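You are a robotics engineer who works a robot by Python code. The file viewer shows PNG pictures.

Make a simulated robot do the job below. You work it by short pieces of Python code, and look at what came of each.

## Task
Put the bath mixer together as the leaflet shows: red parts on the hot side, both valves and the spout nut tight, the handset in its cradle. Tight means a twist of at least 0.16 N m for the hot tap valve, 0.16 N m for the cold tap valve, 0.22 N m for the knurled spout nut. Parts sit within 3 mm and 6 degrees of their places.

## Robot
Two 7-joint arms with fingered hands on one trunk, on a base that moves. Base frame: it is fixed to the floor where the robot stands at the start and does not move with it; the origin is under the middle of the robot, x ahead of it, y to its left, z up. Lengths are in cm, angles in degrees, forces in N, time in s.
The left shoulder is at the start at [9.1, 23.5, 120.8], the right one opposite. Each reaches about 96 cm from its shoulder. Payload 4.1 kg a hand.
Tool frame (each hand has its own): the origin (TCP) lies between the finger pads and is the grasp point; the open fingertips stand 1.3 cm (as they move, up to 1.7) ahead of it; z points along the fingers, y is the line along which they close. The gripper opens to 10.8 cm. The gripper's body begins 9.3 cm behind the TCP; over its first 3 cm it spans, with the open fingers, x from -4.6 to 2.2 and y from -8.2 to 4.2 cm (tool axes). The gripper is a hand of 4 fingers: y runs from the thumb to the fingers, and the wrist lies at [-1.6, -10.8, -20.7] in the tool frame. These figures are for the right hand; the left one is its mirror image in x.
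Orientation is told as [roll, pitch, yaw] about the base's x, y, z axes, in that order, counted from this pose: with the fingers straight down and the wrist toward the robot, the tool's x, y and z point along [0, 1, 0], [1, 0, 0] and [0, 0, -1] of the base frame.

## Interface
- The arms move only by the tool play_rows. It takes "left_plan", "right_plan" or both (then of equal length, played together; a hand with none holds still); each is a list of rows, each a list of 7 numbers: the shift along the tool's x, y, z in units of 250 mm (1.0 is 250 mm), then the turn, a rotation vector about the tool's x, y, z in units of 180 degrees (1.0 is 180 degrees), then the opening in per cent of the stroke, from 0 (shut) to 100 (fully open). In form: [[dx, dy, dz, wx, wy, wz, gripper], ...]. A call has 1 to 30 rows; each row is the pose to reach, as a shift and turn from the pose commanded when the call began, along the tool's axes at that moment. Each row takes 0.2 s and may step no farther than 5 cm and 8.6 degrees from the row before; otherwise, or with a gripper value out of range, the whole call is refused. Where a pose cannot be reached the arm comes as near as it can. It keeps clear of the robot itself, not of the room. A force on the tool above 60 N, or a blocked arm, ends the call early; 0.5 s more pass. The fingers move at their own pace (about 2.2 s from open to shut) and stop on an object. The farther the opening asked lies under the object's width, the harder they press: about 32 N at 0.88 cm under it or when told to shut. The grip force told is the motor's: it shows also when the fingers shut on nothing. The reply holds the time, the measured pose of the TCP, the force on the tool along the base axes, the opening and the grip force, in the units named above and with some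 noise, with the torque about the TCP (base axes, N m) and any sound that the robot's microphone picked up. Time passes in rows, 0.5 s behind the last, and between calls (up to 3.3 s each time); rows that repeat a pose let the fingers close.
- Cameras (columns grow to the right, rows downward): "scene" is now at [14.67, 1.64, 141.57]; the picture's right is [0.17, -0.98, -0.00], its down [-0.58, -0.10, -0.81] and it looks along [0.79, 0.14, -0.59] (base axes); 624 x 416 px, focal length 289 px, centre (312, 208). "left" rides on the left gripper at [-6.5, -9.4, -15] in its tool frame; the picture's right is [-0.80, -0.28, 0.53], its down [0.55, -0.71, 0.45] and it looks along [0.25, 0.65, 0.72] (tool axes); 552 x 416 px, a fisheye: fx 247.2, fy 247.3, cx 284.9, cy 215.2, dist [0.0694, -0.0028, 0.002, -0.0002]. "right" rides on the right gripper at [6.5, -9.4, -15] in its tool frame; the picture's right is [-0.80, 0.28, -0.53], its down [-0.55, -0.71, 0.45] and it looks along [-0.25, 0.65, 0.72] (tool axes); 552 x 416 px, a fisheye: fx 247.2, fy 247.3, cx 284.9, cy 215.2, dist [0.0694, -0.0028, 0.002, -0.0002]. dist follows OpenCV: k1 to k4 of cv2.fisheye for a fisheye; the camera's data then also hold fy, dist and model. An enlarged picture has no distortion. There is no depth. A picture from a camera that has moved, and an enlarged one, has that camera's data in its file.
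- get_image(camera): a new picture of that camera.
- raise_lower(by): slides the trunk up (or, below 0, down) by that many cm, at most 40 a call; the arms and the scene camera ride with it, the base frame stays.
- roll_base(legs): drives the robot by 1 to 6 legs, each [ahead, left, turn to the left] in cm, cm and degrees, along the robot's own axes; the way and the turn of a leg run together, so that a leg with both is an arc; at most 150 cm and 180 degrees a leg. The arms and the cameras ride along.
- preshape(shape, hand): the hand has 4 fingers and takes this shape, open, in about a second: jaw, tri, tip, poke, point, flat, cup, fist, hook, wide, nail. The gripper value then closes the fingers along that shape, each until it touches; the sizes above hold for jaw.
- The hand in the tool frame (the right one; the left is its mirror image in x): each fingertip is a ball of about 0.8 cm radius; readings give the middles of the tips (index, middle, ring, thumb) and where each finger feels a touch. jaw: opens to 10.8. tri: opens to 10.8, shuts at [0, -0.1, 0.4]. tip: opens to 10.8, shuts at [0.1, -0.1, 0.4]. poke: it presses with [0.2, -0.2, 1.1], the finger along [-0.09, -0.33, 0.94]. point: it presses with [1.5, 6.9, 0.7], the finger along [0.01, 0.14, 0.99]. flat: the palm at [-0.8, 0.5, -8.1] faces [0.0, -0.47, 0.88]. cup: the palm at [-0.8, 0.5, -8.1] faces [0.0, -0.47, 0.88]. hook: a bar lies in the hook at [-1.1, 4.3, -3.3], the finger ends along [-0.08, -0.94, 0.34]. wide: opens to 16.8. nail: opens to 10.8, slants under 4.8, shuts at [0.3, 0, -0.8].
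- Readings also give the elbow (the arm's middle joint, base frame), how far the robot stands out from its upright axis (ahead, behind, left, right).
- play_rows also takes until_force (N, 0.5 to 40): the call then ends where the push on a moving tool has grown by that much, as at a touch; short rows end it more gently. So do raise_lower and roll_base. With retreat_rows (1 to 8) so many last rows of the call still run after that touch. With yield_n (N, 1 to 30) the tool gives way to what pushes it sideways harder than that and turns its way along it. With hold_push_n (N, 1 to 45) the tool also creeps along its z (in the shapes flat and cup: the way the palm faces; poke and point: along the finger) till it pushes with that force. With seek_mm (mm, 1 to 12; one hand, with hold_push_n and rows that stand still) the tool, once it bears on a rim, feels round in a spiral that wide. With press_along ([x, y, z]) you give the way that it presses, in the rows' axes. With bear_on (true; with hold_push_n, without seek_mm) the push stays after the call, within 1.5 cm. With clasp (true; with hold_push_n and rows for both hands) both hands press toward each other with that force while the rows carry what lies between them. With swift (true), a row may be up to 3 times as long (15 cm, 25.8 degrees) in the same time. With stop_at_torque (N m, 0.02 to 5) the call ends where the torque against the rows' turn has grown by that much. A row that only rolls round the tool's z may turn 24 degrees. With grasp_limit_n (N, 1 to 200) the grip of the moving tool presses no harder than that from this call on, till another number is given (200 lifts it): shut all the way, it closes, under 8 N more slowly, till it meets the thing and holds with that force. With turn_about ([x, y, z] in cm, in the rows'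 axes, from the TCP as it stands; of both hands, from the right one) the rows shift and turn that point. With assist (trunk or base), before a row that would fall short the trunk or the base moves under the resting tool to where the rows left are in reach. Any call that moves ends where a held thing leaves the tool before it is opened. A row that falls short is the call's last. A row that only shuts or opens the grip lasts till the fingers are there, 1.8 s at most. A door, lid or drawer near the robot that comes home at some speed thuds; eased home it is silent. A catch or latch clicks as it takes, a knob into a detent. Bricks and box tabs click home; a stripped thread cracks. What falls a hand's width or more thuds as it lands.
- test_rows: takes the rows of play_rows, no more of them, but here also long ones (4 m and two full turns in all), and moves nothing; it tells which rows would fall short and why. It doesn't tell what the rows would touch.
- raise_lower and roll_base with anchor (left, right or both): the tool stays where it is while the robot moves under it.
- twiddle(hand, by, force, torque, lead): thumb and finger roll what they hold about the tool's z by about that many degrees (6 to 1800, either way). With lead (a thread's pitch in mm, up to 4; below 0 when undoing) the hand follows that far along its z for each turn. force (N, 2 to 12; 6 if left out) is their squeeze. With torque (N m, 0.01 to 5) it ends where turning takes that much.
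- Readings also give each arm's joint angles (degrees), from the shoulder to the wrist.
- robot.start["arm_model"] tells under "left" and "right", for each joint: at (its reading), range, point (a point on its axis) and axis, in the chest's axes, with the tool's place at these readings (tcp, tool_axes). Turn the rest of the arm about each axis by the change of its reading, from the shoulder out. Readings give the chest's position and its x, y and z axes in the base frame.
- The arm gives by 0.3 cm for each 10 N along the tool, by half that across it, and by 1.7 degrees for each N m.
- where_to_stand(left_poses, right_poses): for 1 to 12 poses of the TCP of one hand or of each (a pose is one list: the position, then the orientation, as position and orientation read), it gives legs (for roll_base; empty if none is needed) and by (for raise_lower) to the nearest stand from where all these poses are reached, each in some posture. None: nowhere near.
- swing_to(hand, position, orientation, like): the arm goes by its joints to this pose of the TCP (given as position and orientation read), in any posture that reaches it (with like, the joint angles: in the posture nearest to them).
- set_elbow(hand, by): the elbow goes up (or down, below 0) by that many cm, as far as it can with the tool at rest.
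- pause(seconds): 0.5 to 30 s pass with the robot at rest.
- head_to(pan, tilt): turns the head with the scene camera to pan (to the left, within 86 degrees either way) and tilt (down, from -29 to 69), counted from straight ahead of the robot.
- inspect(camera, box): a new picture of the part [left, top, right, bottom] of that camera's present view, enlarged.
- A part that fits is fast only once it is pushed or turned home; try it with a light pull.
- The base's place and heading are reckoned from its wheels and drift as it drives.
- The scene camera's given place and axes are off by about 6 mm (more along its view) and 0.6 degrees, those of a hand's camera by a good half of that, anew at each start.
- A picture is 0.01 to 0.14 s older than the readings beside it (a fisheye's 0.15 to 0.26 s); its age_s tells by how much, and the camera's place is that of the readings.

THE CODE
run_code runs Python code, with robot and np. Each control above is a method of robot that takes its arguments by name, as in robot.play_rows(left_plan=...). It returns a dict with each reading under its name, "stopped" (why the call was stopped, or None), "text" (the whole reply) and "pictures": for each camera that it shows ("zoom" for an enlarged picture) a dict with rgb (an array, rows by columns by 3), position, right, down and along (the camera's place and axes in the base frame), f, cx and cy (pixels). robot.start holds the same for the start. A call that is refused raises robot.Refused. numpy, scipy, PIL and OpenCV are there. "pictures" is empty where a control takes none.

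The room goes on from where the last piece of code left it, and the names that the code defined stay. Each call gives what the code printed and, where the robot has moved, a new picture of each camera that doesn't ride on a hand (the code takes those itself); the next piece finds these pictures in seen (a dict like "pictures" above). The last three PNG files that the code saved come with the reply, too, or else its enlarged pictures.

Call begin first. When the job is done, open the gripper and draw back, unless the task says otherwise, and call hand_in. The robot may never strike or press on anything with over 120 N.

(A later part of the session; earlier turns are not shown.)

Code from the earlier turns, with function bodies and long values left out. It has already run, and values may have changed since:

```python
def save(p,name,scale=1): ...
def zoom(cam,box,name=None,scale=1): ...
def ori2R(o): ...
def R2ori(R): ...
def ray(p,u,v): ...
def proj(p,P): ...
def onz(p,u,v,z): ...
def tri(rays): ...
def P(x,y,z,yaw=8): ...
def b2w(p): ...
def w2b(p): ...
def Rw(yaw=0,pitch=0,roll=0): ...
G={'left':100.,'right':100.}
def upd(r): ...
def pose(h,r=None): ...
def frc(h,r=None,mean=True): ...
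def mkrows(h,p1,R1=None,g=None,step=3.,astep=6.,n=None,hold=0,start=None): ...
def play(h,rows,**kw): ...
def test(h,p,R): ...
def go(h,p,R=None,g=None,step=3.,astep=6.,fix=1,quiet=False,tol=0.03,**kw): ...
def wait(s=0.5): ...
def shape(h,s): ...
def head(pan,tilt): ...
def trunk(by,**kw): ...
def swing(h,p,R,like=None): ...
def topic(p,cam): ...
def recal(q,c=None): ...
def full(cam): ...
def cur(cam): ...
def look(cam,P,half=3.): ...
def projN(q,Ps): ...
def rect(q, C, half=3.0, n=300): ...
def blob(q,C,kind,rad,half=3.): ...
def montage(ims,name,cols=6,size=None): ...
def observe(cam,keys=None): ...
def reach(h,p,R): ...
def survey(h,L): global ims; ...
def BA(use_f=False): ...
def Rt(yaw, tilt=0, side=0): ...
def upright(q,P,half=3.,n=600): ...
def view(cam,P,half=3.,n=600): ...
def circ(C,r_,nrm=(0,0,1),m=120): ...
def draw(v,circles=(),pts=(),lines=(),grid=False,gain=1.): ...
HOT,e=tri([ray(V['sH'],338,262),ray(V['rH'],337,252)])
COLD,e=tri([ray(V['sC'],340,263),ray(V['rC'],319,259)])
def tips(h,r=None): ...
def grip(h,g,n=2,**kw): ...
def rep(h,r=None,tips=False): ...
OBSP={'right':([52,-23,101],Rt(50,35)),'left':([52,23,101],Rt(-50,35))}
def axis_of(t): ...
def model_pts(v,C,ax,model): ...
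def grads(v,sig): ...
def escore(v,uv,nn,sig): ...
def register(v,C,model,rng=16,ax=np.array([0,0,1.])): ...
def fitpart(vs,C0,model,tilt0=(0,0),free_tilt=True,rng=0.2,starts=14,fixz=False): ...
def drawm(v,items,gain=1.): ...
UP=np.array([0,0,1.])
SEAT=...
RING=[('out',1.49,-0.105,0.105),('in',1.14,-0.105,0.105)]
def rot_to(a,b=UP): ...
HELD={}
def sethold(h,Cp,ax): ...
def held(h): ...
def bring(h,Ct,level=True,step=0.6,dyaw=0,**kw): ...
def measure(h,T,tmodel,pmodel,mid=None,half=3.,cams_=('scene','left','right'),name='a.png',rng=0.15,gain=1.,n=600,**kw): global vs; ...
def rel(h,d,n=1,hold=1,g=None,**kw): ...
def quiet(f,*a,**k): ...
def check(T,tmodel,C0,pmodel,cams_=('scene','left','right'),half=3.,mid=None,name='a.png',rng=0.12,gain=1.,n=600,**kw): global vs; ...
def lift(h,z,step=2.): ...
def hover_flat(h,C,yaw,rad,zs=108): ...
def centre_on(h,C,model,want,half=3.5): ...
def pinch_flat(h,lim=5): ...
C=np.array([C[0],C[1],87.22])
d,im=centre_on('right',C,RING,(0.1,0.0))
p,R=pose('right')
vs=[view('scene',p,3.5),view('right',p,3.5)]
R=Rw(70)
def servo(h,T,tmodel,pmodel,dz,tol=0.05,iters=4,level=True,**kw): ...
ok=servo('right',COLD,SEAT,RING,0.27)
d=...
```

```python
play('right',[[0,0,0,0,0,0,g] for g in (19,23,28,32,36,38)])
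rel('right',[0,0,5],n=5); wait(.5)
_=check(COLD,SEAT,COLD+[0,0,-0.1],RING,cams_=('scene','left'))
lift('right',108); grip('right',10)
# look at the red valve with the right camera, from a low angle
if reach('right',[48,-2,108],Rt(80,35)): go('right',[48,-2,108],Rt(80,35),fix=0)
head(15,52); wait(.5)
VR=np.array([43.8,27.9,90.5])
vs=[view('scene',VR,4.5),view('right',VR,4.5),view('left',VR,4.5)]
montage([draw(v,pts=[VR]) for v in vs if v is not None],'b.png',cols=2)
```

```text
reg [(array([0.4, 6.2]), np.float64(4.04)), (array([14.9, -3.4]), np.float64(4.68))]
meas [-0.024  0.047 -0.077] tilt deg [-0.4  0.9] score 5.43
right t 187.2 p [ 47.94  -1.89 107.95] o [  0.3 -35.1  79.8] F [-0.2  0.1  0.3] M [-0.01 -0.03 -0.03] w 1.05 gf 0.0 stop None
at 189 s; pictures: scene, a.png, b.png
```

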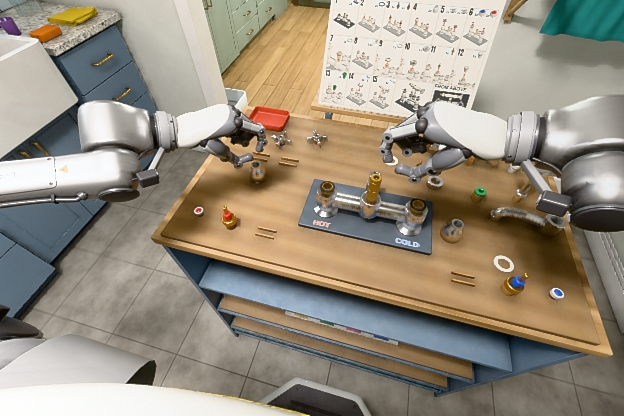

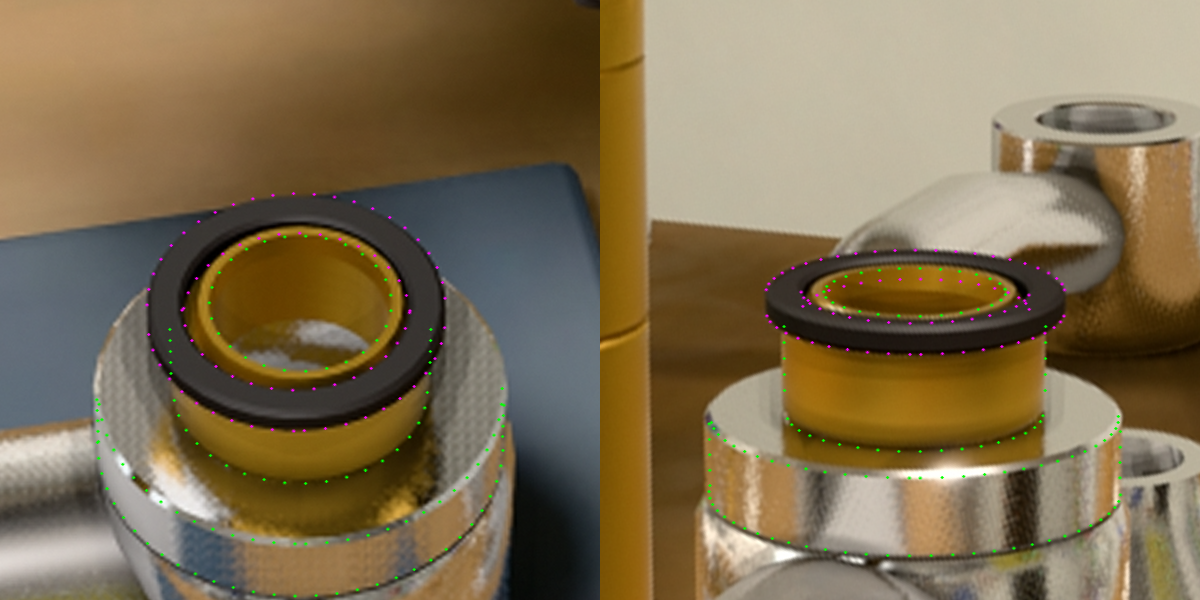

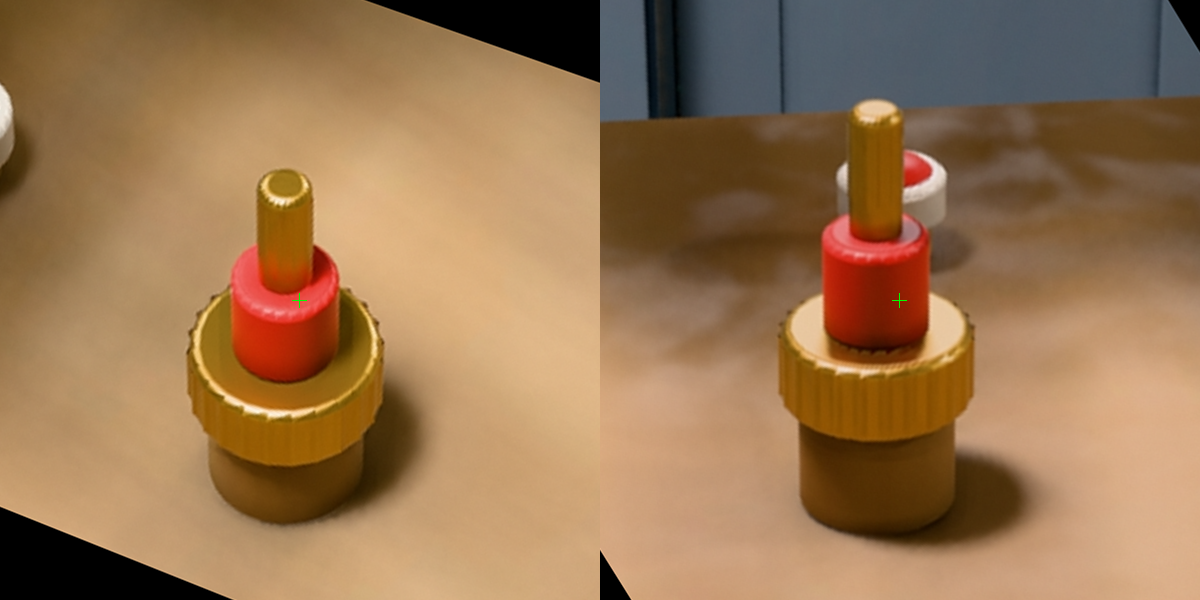

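```python
for a,b in[((284,185),(276,108)),((285,278),(276,235)),((285,345),(276,332))]: print(tri([ray(vs[0],*a),ray(vs[1],*b)]))
# valve model, origin = centre of the disc's top
VALVE=[('side',0.41,1.8,3.55),('far',0.36,3.72,0),('side',0.8,0.15,1.5),('near',0.78,0.03,0),('far',0.76,1.62,0),('side',1.46,-1.0,-0.1),('near',1.45,-1.1,0),('far',1.42,-0.03,0)]
P0=tri([ray(vs[0],285,345),ray(vs[1],276,332)])[0]
VR,a1,f=fitpart(vs[:2],P0,VALVE,free_tilt=False); print(VR,f)
montage([drawm(v,[(VR,UP,VALVE)]) for v in vs[:2]],'b.png',cols=2)
```

```text
(array([43.383, 27.801, 93.677]), [0.08523175303015854, 0.08523175303017295])
(array([43.375, 27.784, 91.609]), [0.08462050201738856, 0.0846205020173797])
(array([43.389, 27.811, 89.967]), [0.06262631154450252, 0.06262631154449158])
[43.434 27.875 89.784] 4.637624519448523
at 189 s; pictures: b.png
```

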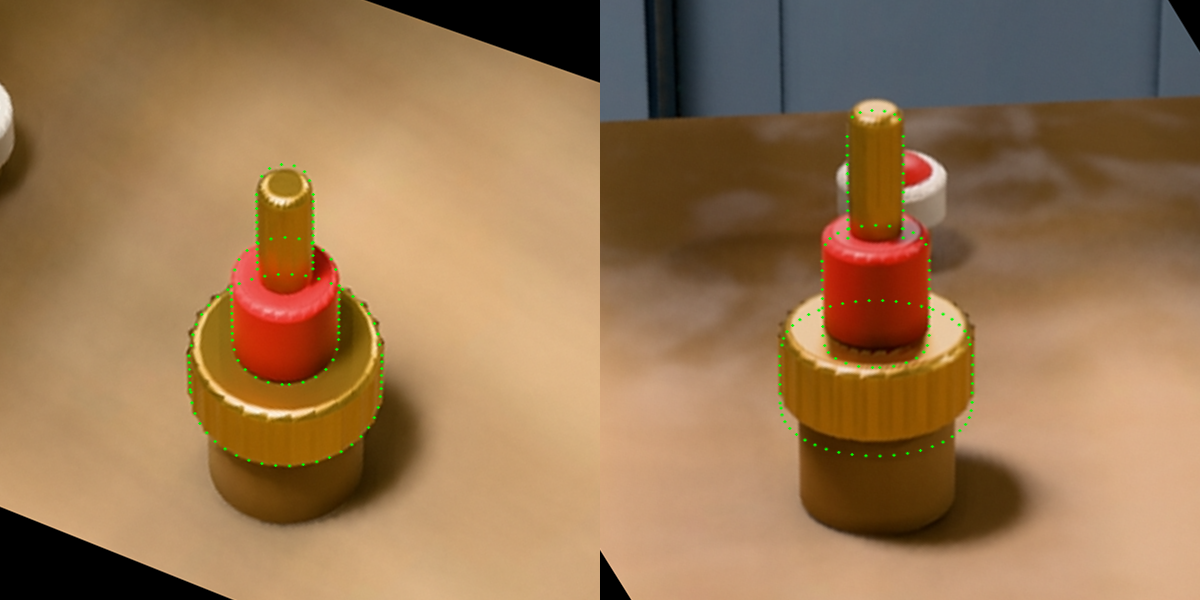

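```python
VR=np.array([43.42,27.86,89.88])
lift('left',106); shape('left','tip'); grip('left',48)
go('right',[48,-12,106],Rt(70,35),fix=0,quiet=True)
R=Rw(-70); go('left',[VR[0],VR[1],104],R,fix=0,quiet=True)
go('left',[VR[0],VR[1],94],R,step=2,fix=0,quiet=True)
go('left',[VR[0],VR[1],89.75],R,step=0.8,fix=0,until_force=3); wait(.5); rep('left',tips=True)
T=tips('left')
vs=[view(c_,VR+[0,0,1.5],4.5) for c_ in('scene','left','right')]
montage([drawm(v,[(VR,UP,VALVE)]) for v in vs if v is not None],'b.png',cols=2)
```

```text
left t 199.9 p [43.58 27.93 89.71] o [ -0.   -0.1 -70. ] F [0.4 0.3 0.6] M [0.02 0.01 0.01] w 5.22 gf 0.1 stop None
left t 200.4 p [43.58 27.93 89.72] o [ -0.   -0.1 -70. ] F [ 0.4 -0.1 -0.1] M [-0.03  0.02 -0.01] w 5.22 gf 0.1 stop None
    tips [[0.01, 3.36, 0.41], [0.99, -0.42, -5.08], [2.66, -0.8, -5.99], [0.39, -3.46, 0.31]] q [39.0, 92.5, -58.5, 140.3, 86.3, -35.8, -15.3]
at 200 s; pictures: scene, b.png
```

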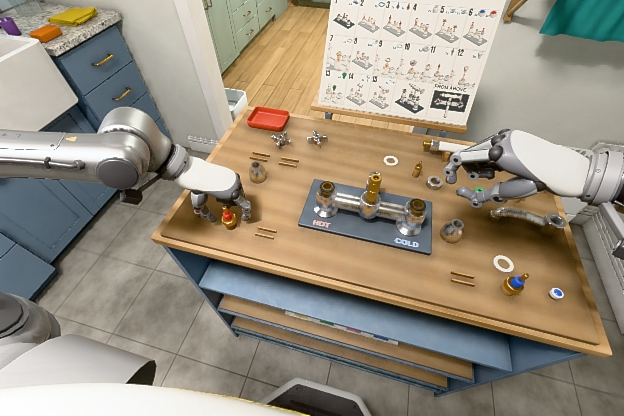

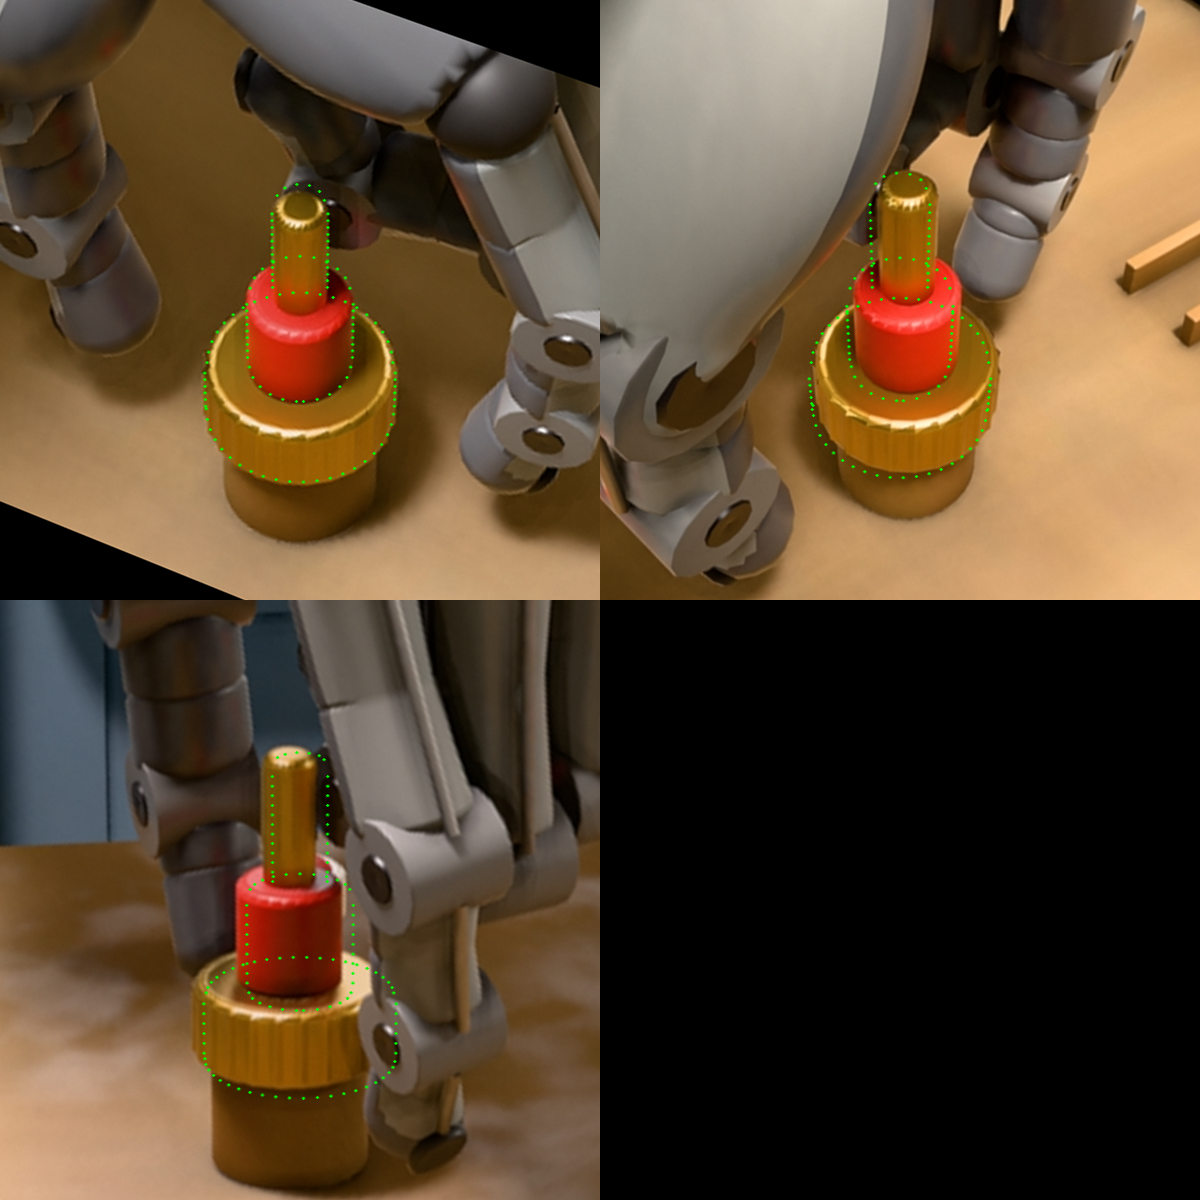

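```python
VR=np.array([43.38,27.82,89.93])
d,im=centre_on('left',VR,VALVE,(0.02,-0.05),half=4.5); rel('left',d+[0,0,0.12],n=2); rep('left')
grip('left',34,n=2); rep('left',tips=True)
grip('left',0,n=6,grasp_limit_n=12); rep('left',tips=True)
vs=[view(c_,VR+[0,0,1.5],4.5) for c_ in('scene','left','right')]
montage([im]+[drawm(v,[(VR,UP,VALVE)]) for v in vs if v is not None],'b.png',cols=2)
```

```text
in tool [-0.23  0.13 -0.21] score 4.78 world [43.41 27.74 89.93]
left t 201.1 p [43.35 27.68 89.82] o [ -0.   -0.1 -70. ] F [1.1 1.1 0.2] M [ 0.01 -0.02 -0.01] w 5.22 gf 0.1 stop None
left t 202.6 p [43.34 27.67 89.82] o [ -0.   -0.1 -70. ] F [ 0.1 -0.3  0.2] M [-0.01 -0.01 -0.01] w 3.38 gf 0.0 stop None
    tips [[0.02, 2.62, 0.38], [1.07, -0.44, -5.15], [2.66, -0.8, -5.99], [0.22, -2.56, 0.4]] q [39.0, 92.5, -58.4, 140.7, 85.7, -35.8, -14.5]
left t 204.9 p [43.37 27.7  89.79] o [ -0.   -0.1 -70. ] F [0.3 0.2 0.3] M [ 0.03 -0.05  0.01] w 2.49 gf 8.4 stop None
    | left_touch: [[-0.13, 1.45, 0.42], -, -, [0.02, -1.41, 0.29]]
    tips [[0.0, 2.01, 0.34], [0.91, -0.28, -6.34], [2.67, -0.45, -7.1], [0.12, -2.04, 0.25]] q [38.9, 92.5, -58.4, 140.7, 85.7, -35.8, -14.5]
at 205 s; pictures: scene, b.png
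```

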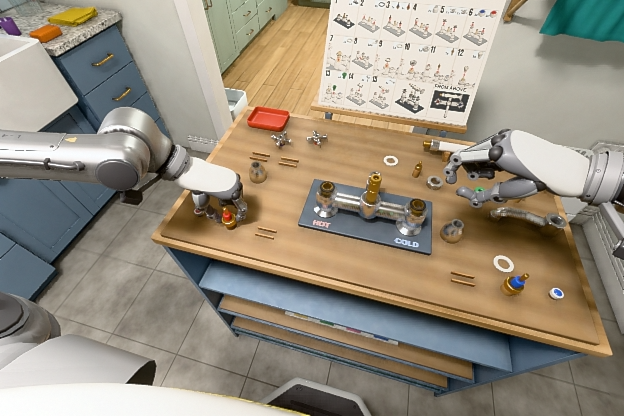

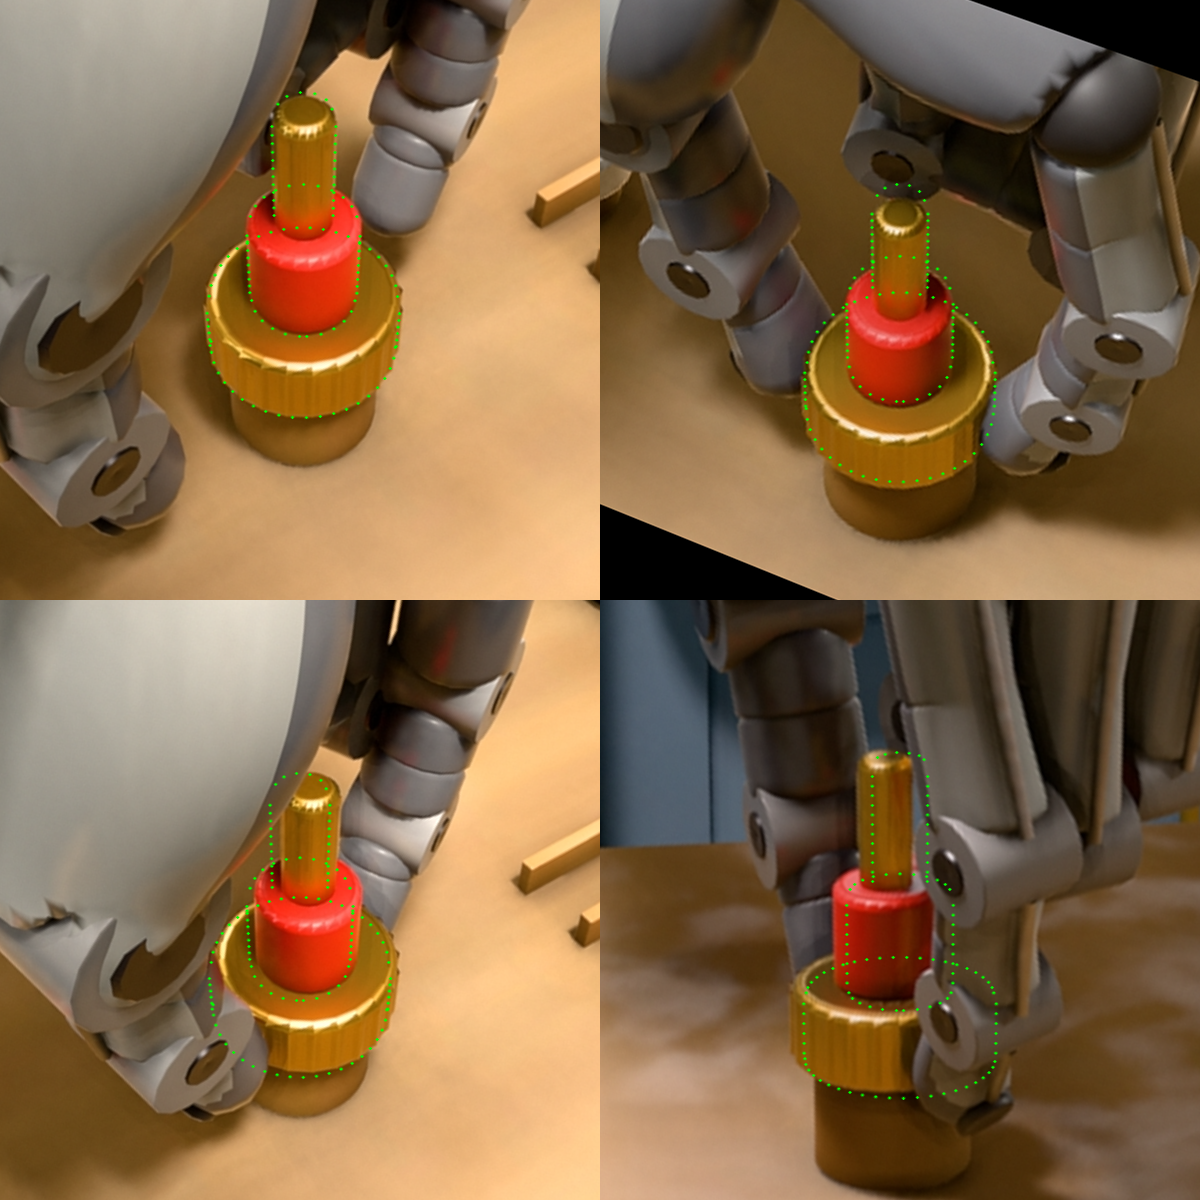

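```python
sethold('left',VR+[-0.03,-0.08,0],UP)
rel('left',[0,0,4.5],n=12,until_force=6); wait(.5); rep('left',tips=True)
Cp,ax=held('left')
vs=[view(c_,Cp+[0,0,-0.5],4.5) for c_ in('scene','left','right')]
montage([drawm(v,[(Cp,UP,VALVE)]) for v in vs if v is not None],'b.png',cols=2)
```

```text
left t 208.5 p [43.48 27.69 94.32] o [ -0.   -0.1 -70. ] F [ 0.1  0.2 -0.7] M [-0.02 -0.04 -0.01] w 2.32 gf 11.8 stop None
    | left_touch: [[-0.14, 1.36, 0.41], -, -, [-0.02, -1.47, 0.28]]
    tips [[0.0, 2.01, 0.34], [0.84, -0.19, -6.34], [2.67, -0.45, -7.1], [0.12, -2.04, 0.25]] q [43.0, 96.0, -54.7, 142.5, 94.3, -38.4, -15.7]
at 209 s; pictures: scene, b.png
```

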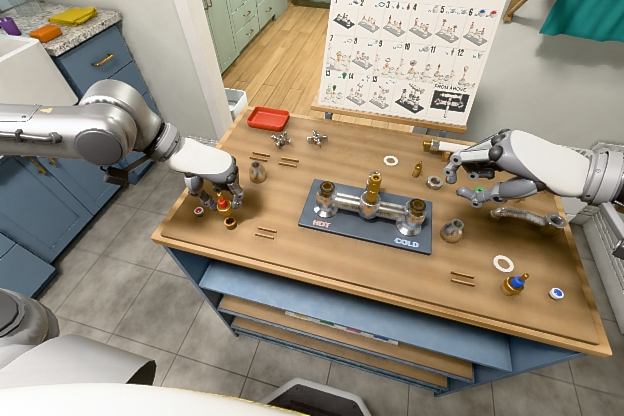

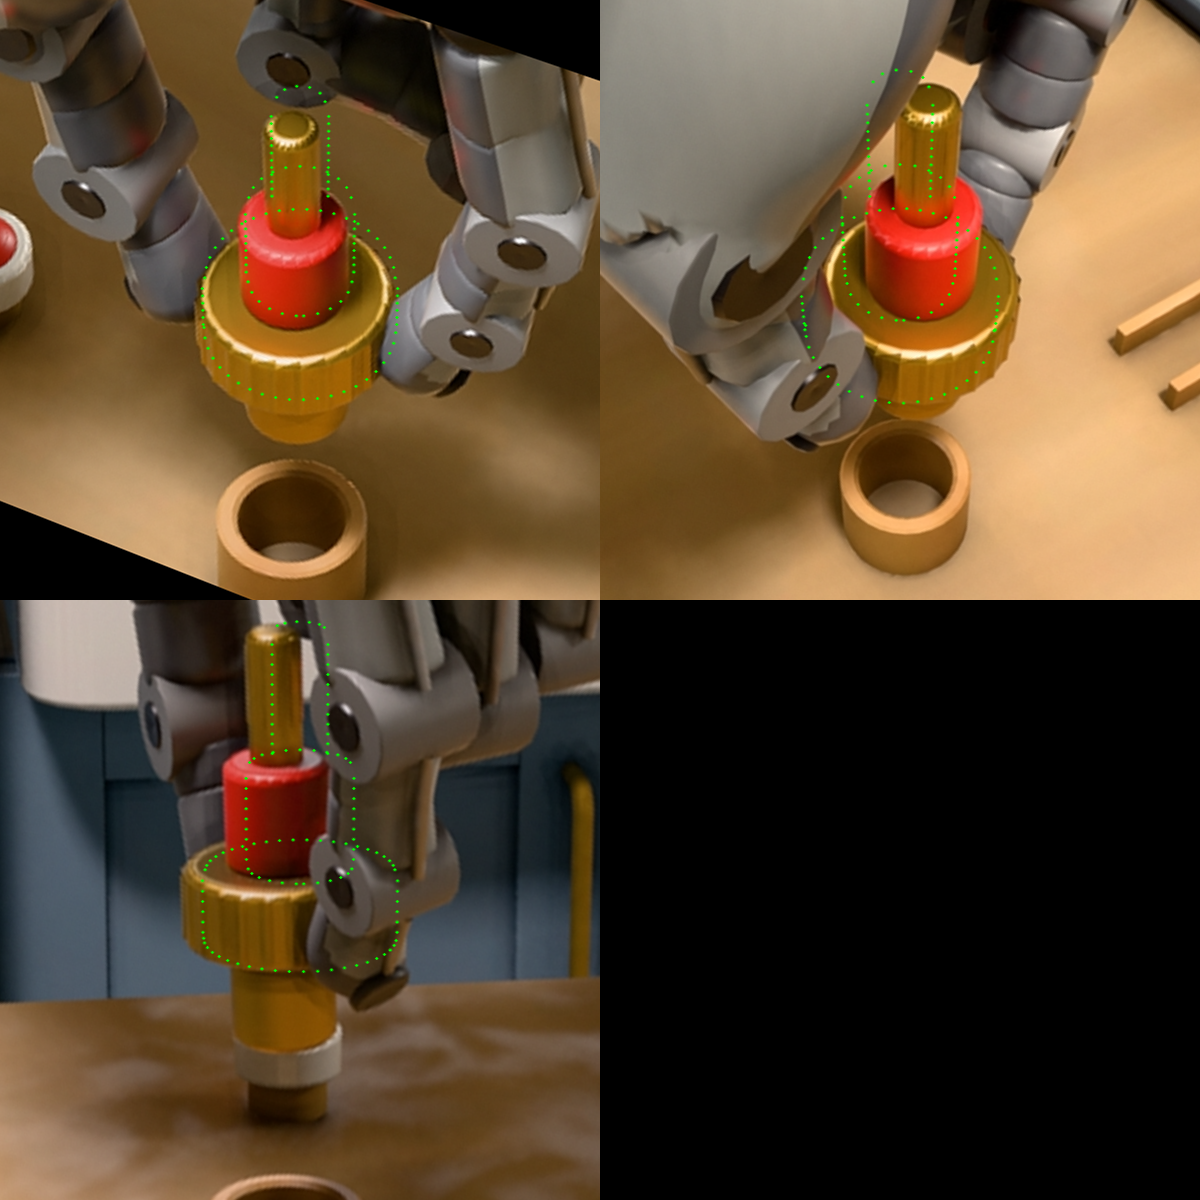

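```python
VALVE=[('side',0.41,1.8,3.45),('far',0.36,3.6,0),('side',0.8,0.15,1.5),('near',0.78,0.03,0),('far',0.76,1.58,0),('side',1.46,-1.0,-0.1),('near',1.45,-1.1,0),('far',1.42,-0.03,0),('side',0.78,-2.5,-1.6),('near',0.76,-2.62,0)]
C1,a1,f=fitpart(vs,Cp+[-0.3,-0.05,0],VALVE,rng=0.2); print(C1-Cp,a1,f); sethold('left',C1,a1); print(HELD['left'])
im0=[drawm(v,[(C1,a1,VALVE)]) for v in vs]; montage(im0,'b.png',cols=3,size=(420,420))
R=Rw(-70)
go('right',[52,-23,106],OBSP['right'][1],fix=0,quiet=True); go('right',*OBSP['right'],fix=0,quiet=True)
go('left',[47.5,26,101],R,step=1.5,fix=0,quiet=True)
go('left',[HOT[0],HOT[1]+0.2,101],R,step=2,fix=0,quiet=True)
bring('left',HOT+[0,0,3.5]); head(10,50); wait(.5)
SEATR=[('rim',0.91,0,0),('out',1.49,-0.18,0.03),('side',1.31,-0.6,-1.1),('near',1.29,-1.27,0),('near',2.05,-1.3,0),('side',2.07,-1.35,-2.0),('near',2.08,-2.08,0)]
_=measure('left',HOT,SEATR,VALVE,mid=HOT+[0,0,2.4],half=4.8,n=720,rng=0.2)
```

```text
[-0.319 -0.158  0.11 ] [-0.027  0.     1.   ] 4.14478210817412
(array([-0.354, -0.007, -0.25 ]), array([-0.026, -0.008, -1.   ]))
left t 217.1 p [52.54  8.74 99.15] o [ -1.6   0.2 -70. ] F [-0.3  0.4 -0.6] M [-0.02 -0.01  0.01] w 2.37 gf 12.4 stop None
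    | left_touch: [[-0.06, 1.48, 0.43], -, -, [0.0, -1.37, 0.38]]
reg [(array([ 0.4, 10.2]), np.float64(4.69)), (array([-0.6,  4.5]), np.float64(4.27)), (array([-9.2, -5.2]), np.float64(5.44))]
pred [-0.013 -0.016  3.594] meas [ 0.184 -0.086  3.494] tilt deg [ 0.6 -2.7] score 4.17
at 219 s; pictures: scene, b.png, a.png
```

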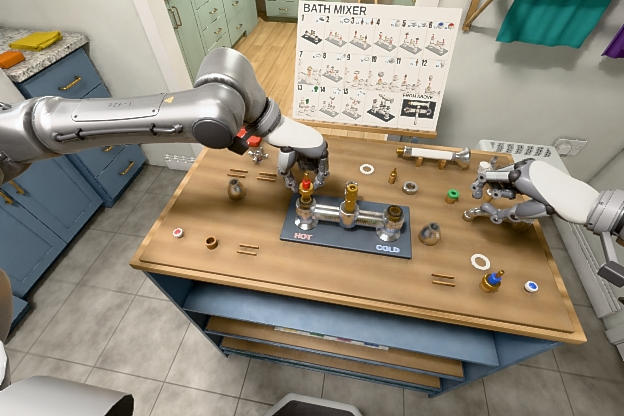

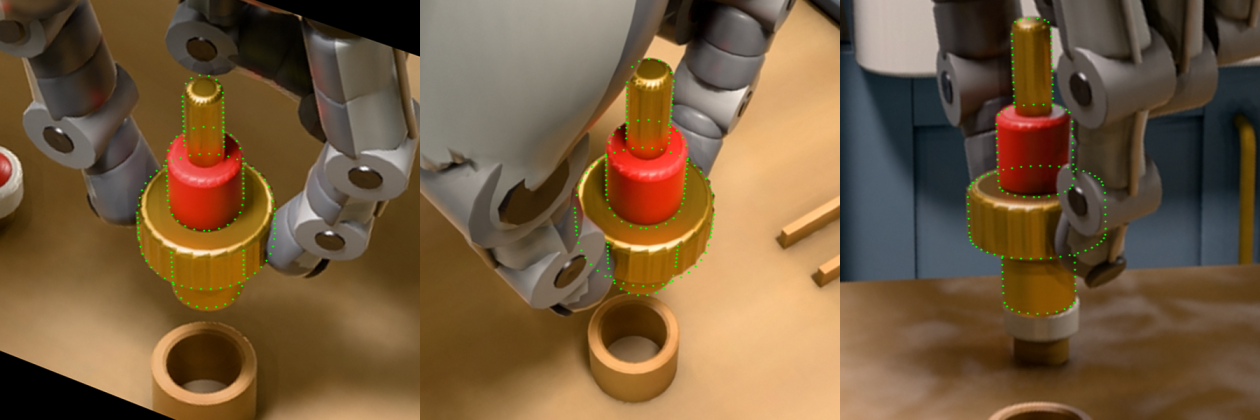

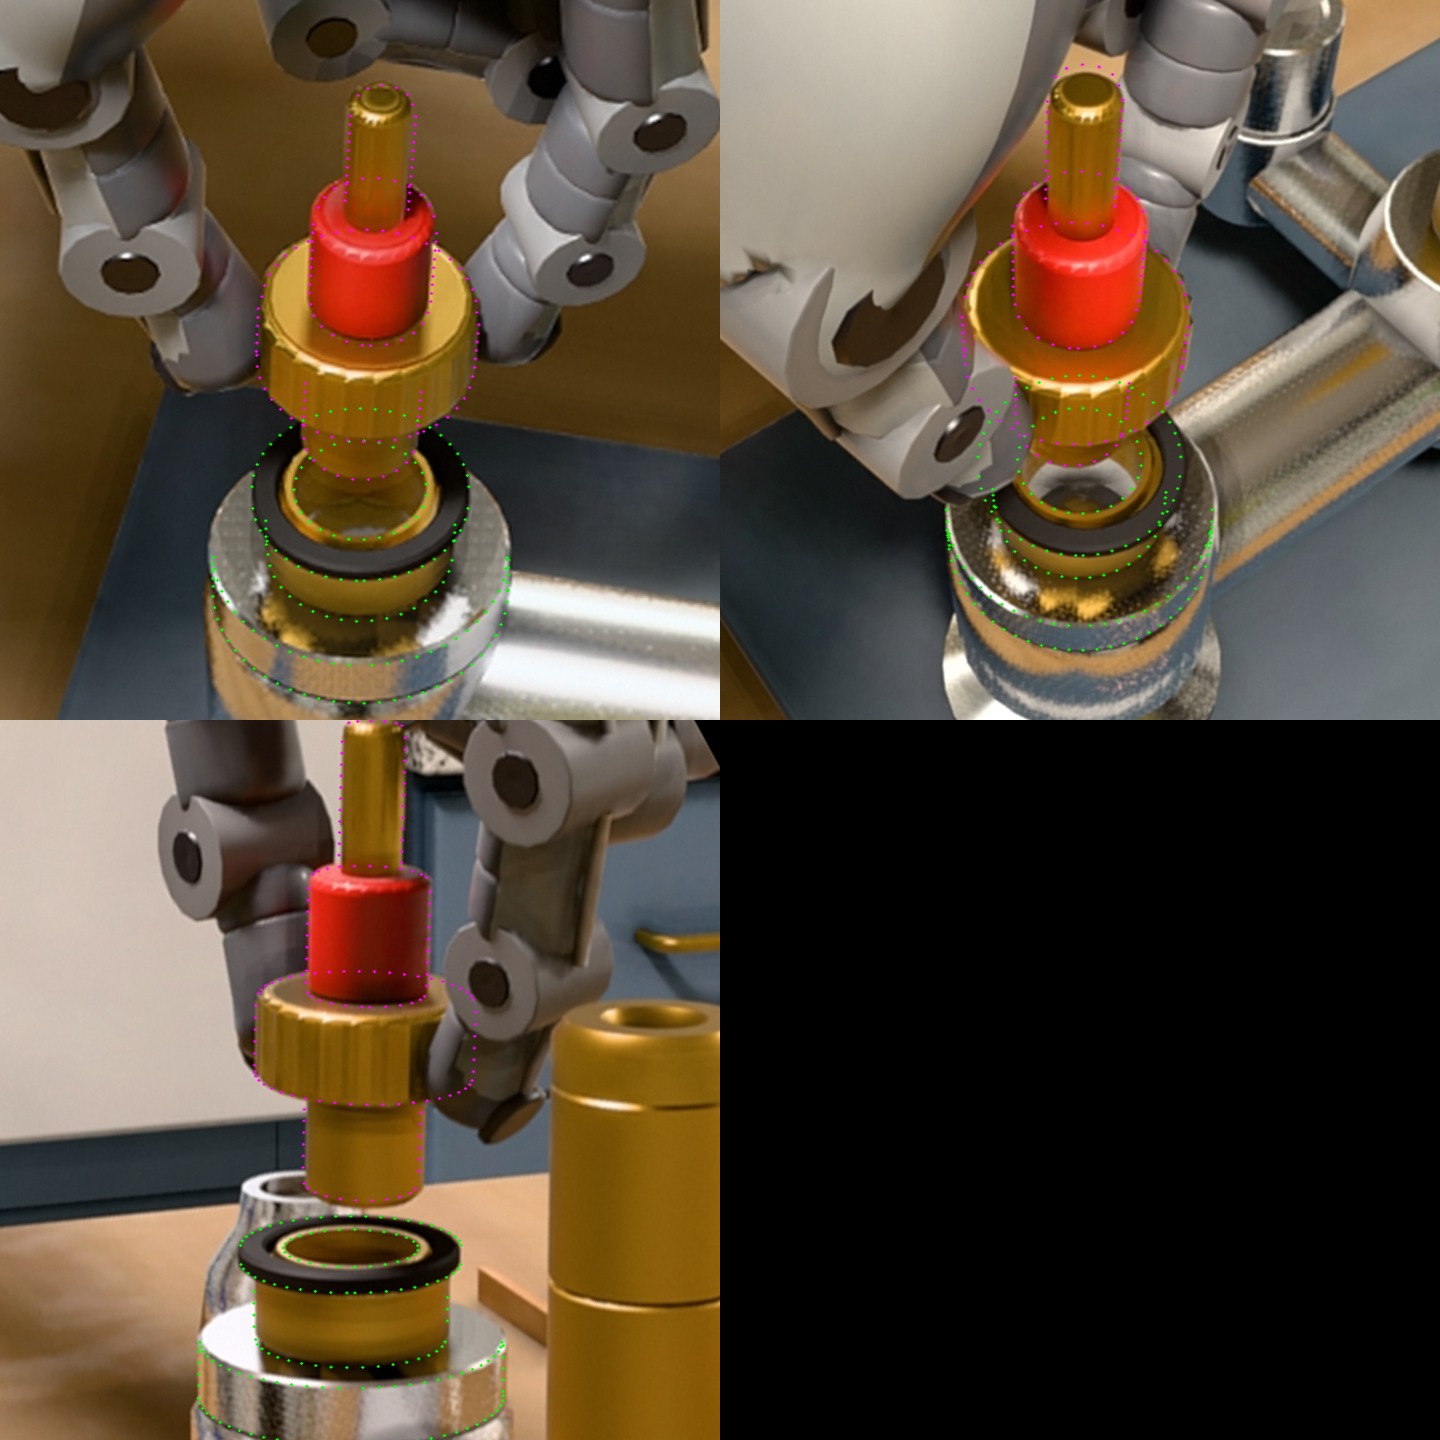

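```python
kw=dict(mid=HOT+[0,0,2.4],half=4.8,n=720)
ok=servo('left',HOT,SEATR,VALVE,2.95,tol=0.05,**kw); print(ok)
def descend(h,dz,f=3,step=0.1,dxy=(0,0)):
    n=min(29,max(2,int(abs(dz)/step))); p,R=pose(h); d=R.T@np.array([dxy[0],dxy[1],0]); e=R.T@np.array([0,0,-dz])
    rows=[[float(x) for x in (d*min(1,(i+1)/2)+e*(i+1)/n)/25]+[0,0,0,G[h]] for i in range(n)]
    r=play(h,rows,until_force=f); wait(.6); rep(h,r); rep(h); return r
if ok:
    d=HOT-held('left')[0]; descend('left',1.9,f=3,dxy=d[:2]*0.7)
    _=measure('left',HOT,SEATR,VALVE,starts=6,**kw)
```

```text
reg [(array([ 0.8, 10. ]), np.float64(4.49)), (array([9.2, 8.5]), np.float64(3.96)), (array([-11.5,  -6.2]), np.float64(4.55))]
pred [-0.217  0.199  2.98 ] meas [-0.063  0.17   2.925] tilt deg [-0.1 -0.2] score 4.65
reg [(array([0.8, 9.9]), np.float64(4.75)), (array([ 1.6, -0.3]), np.float64(4.21)), (array([-9.1, -5.2]), np.float64(4.53))]
pred [ 0.116 -0.163  2.935] meas [ 0.051 -0.052  2.958] tilt deg [-0.  -0.4] score 4.5
reg [(array([0.7, 9.8]), np.float64(4.6)), (array([ 0.7, 13.2]), np.float64(4.1)), (array([-9.3, -5.1]), np.float64(4.47))]
pred [0.029 0.063 2.848] meas [-0.102 -0.061  2.965] tilt deg [-0.7  0.3] score 4.17
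reg [(array([0.7, 9.9]), np.float64(4.64)), (array([ 2.3, 14.4]), np.float64(4.11)), (array([-9. , -5.2]), np.float64(4.53))]
pred [-0.     0.004  2.985] meas [0.012 0.098 2.932] tilt deg [0.7 1.3] score 4.44
False
at 224 s; pictures: scene, a.png
```

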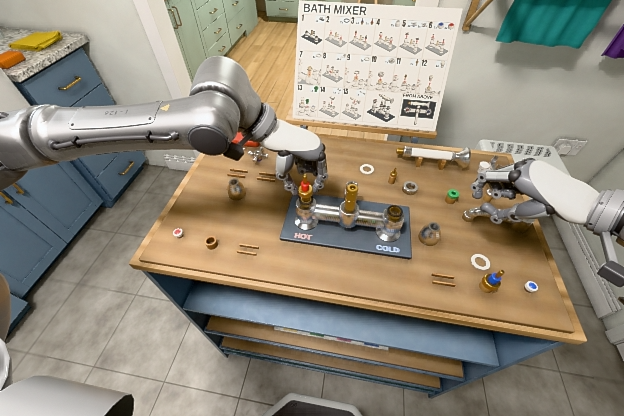

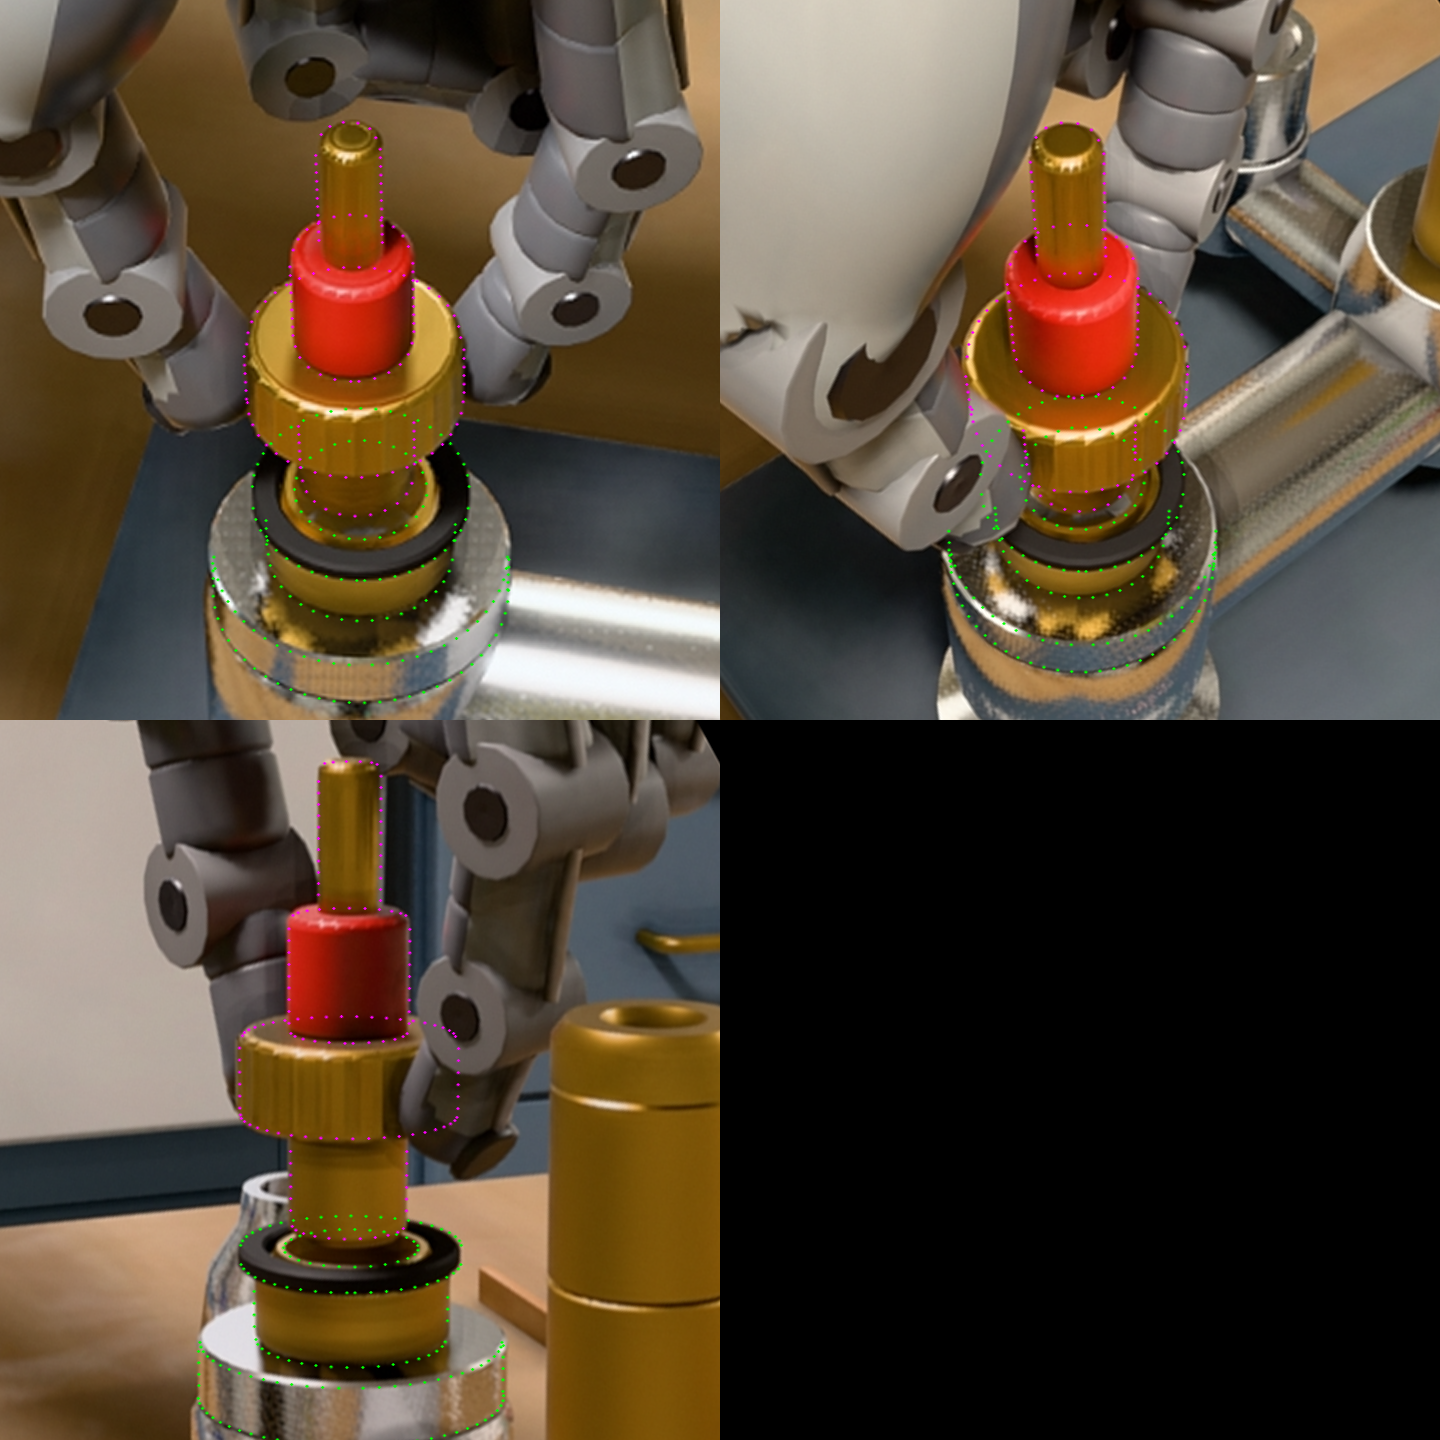

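```python
descend('left',1.9,f=3,dxy=(0.0,-0.05))
_=measure('left',HOT,SEATR,VALVE,starts=6,**kw)
```

```text
left t 227.2 p [52.48  8.83 97.36] o [ -2.1  -2.  -69.9] F [ 0.7 -0.9 -0.5] M [-0.02 -0.02  0.  ] w 2.34 gf 12.3 stop stopped in row 13 (left hand): the force on the tool changed by as much as was asked; the commanded pose now lies on the row's line, as far along as the tool got
    | left_touch: [[-0.24, 1.43, 0.45], -, -, [-0.03, -1.33, 0.28]]
    | stopped in row 13 (left hand): the force on the tool changed by as much as was asked; the commanded pose now lies on the row's line, as far along as the tool got
left t 227.8 p [52.48  8.83 97.36] o [ -2.1  -2.  -69.9] F [ 0.  -0.5 -0.5] M [-0.01  0.04  0.04] w 2.34 gf 12.6 stop None
    | left_touch: [[-0.26, 1.39, 0.43], -, -, [0.01, -1.31, 0.27]]
reg [(array([0. , 3.2]), np.float64(4.12)), (array([-2.6, -2.1]), np.float64(3.47)), (array([-9.1, -5.2]), np.float64(4.35))]
pred [0.086 0.056 1.732] meas [-0.017 -0.02   1.829] tilt deg [ 0.4 -0.2] score 4.25
at 228 s; pictures: scene, a.png
```

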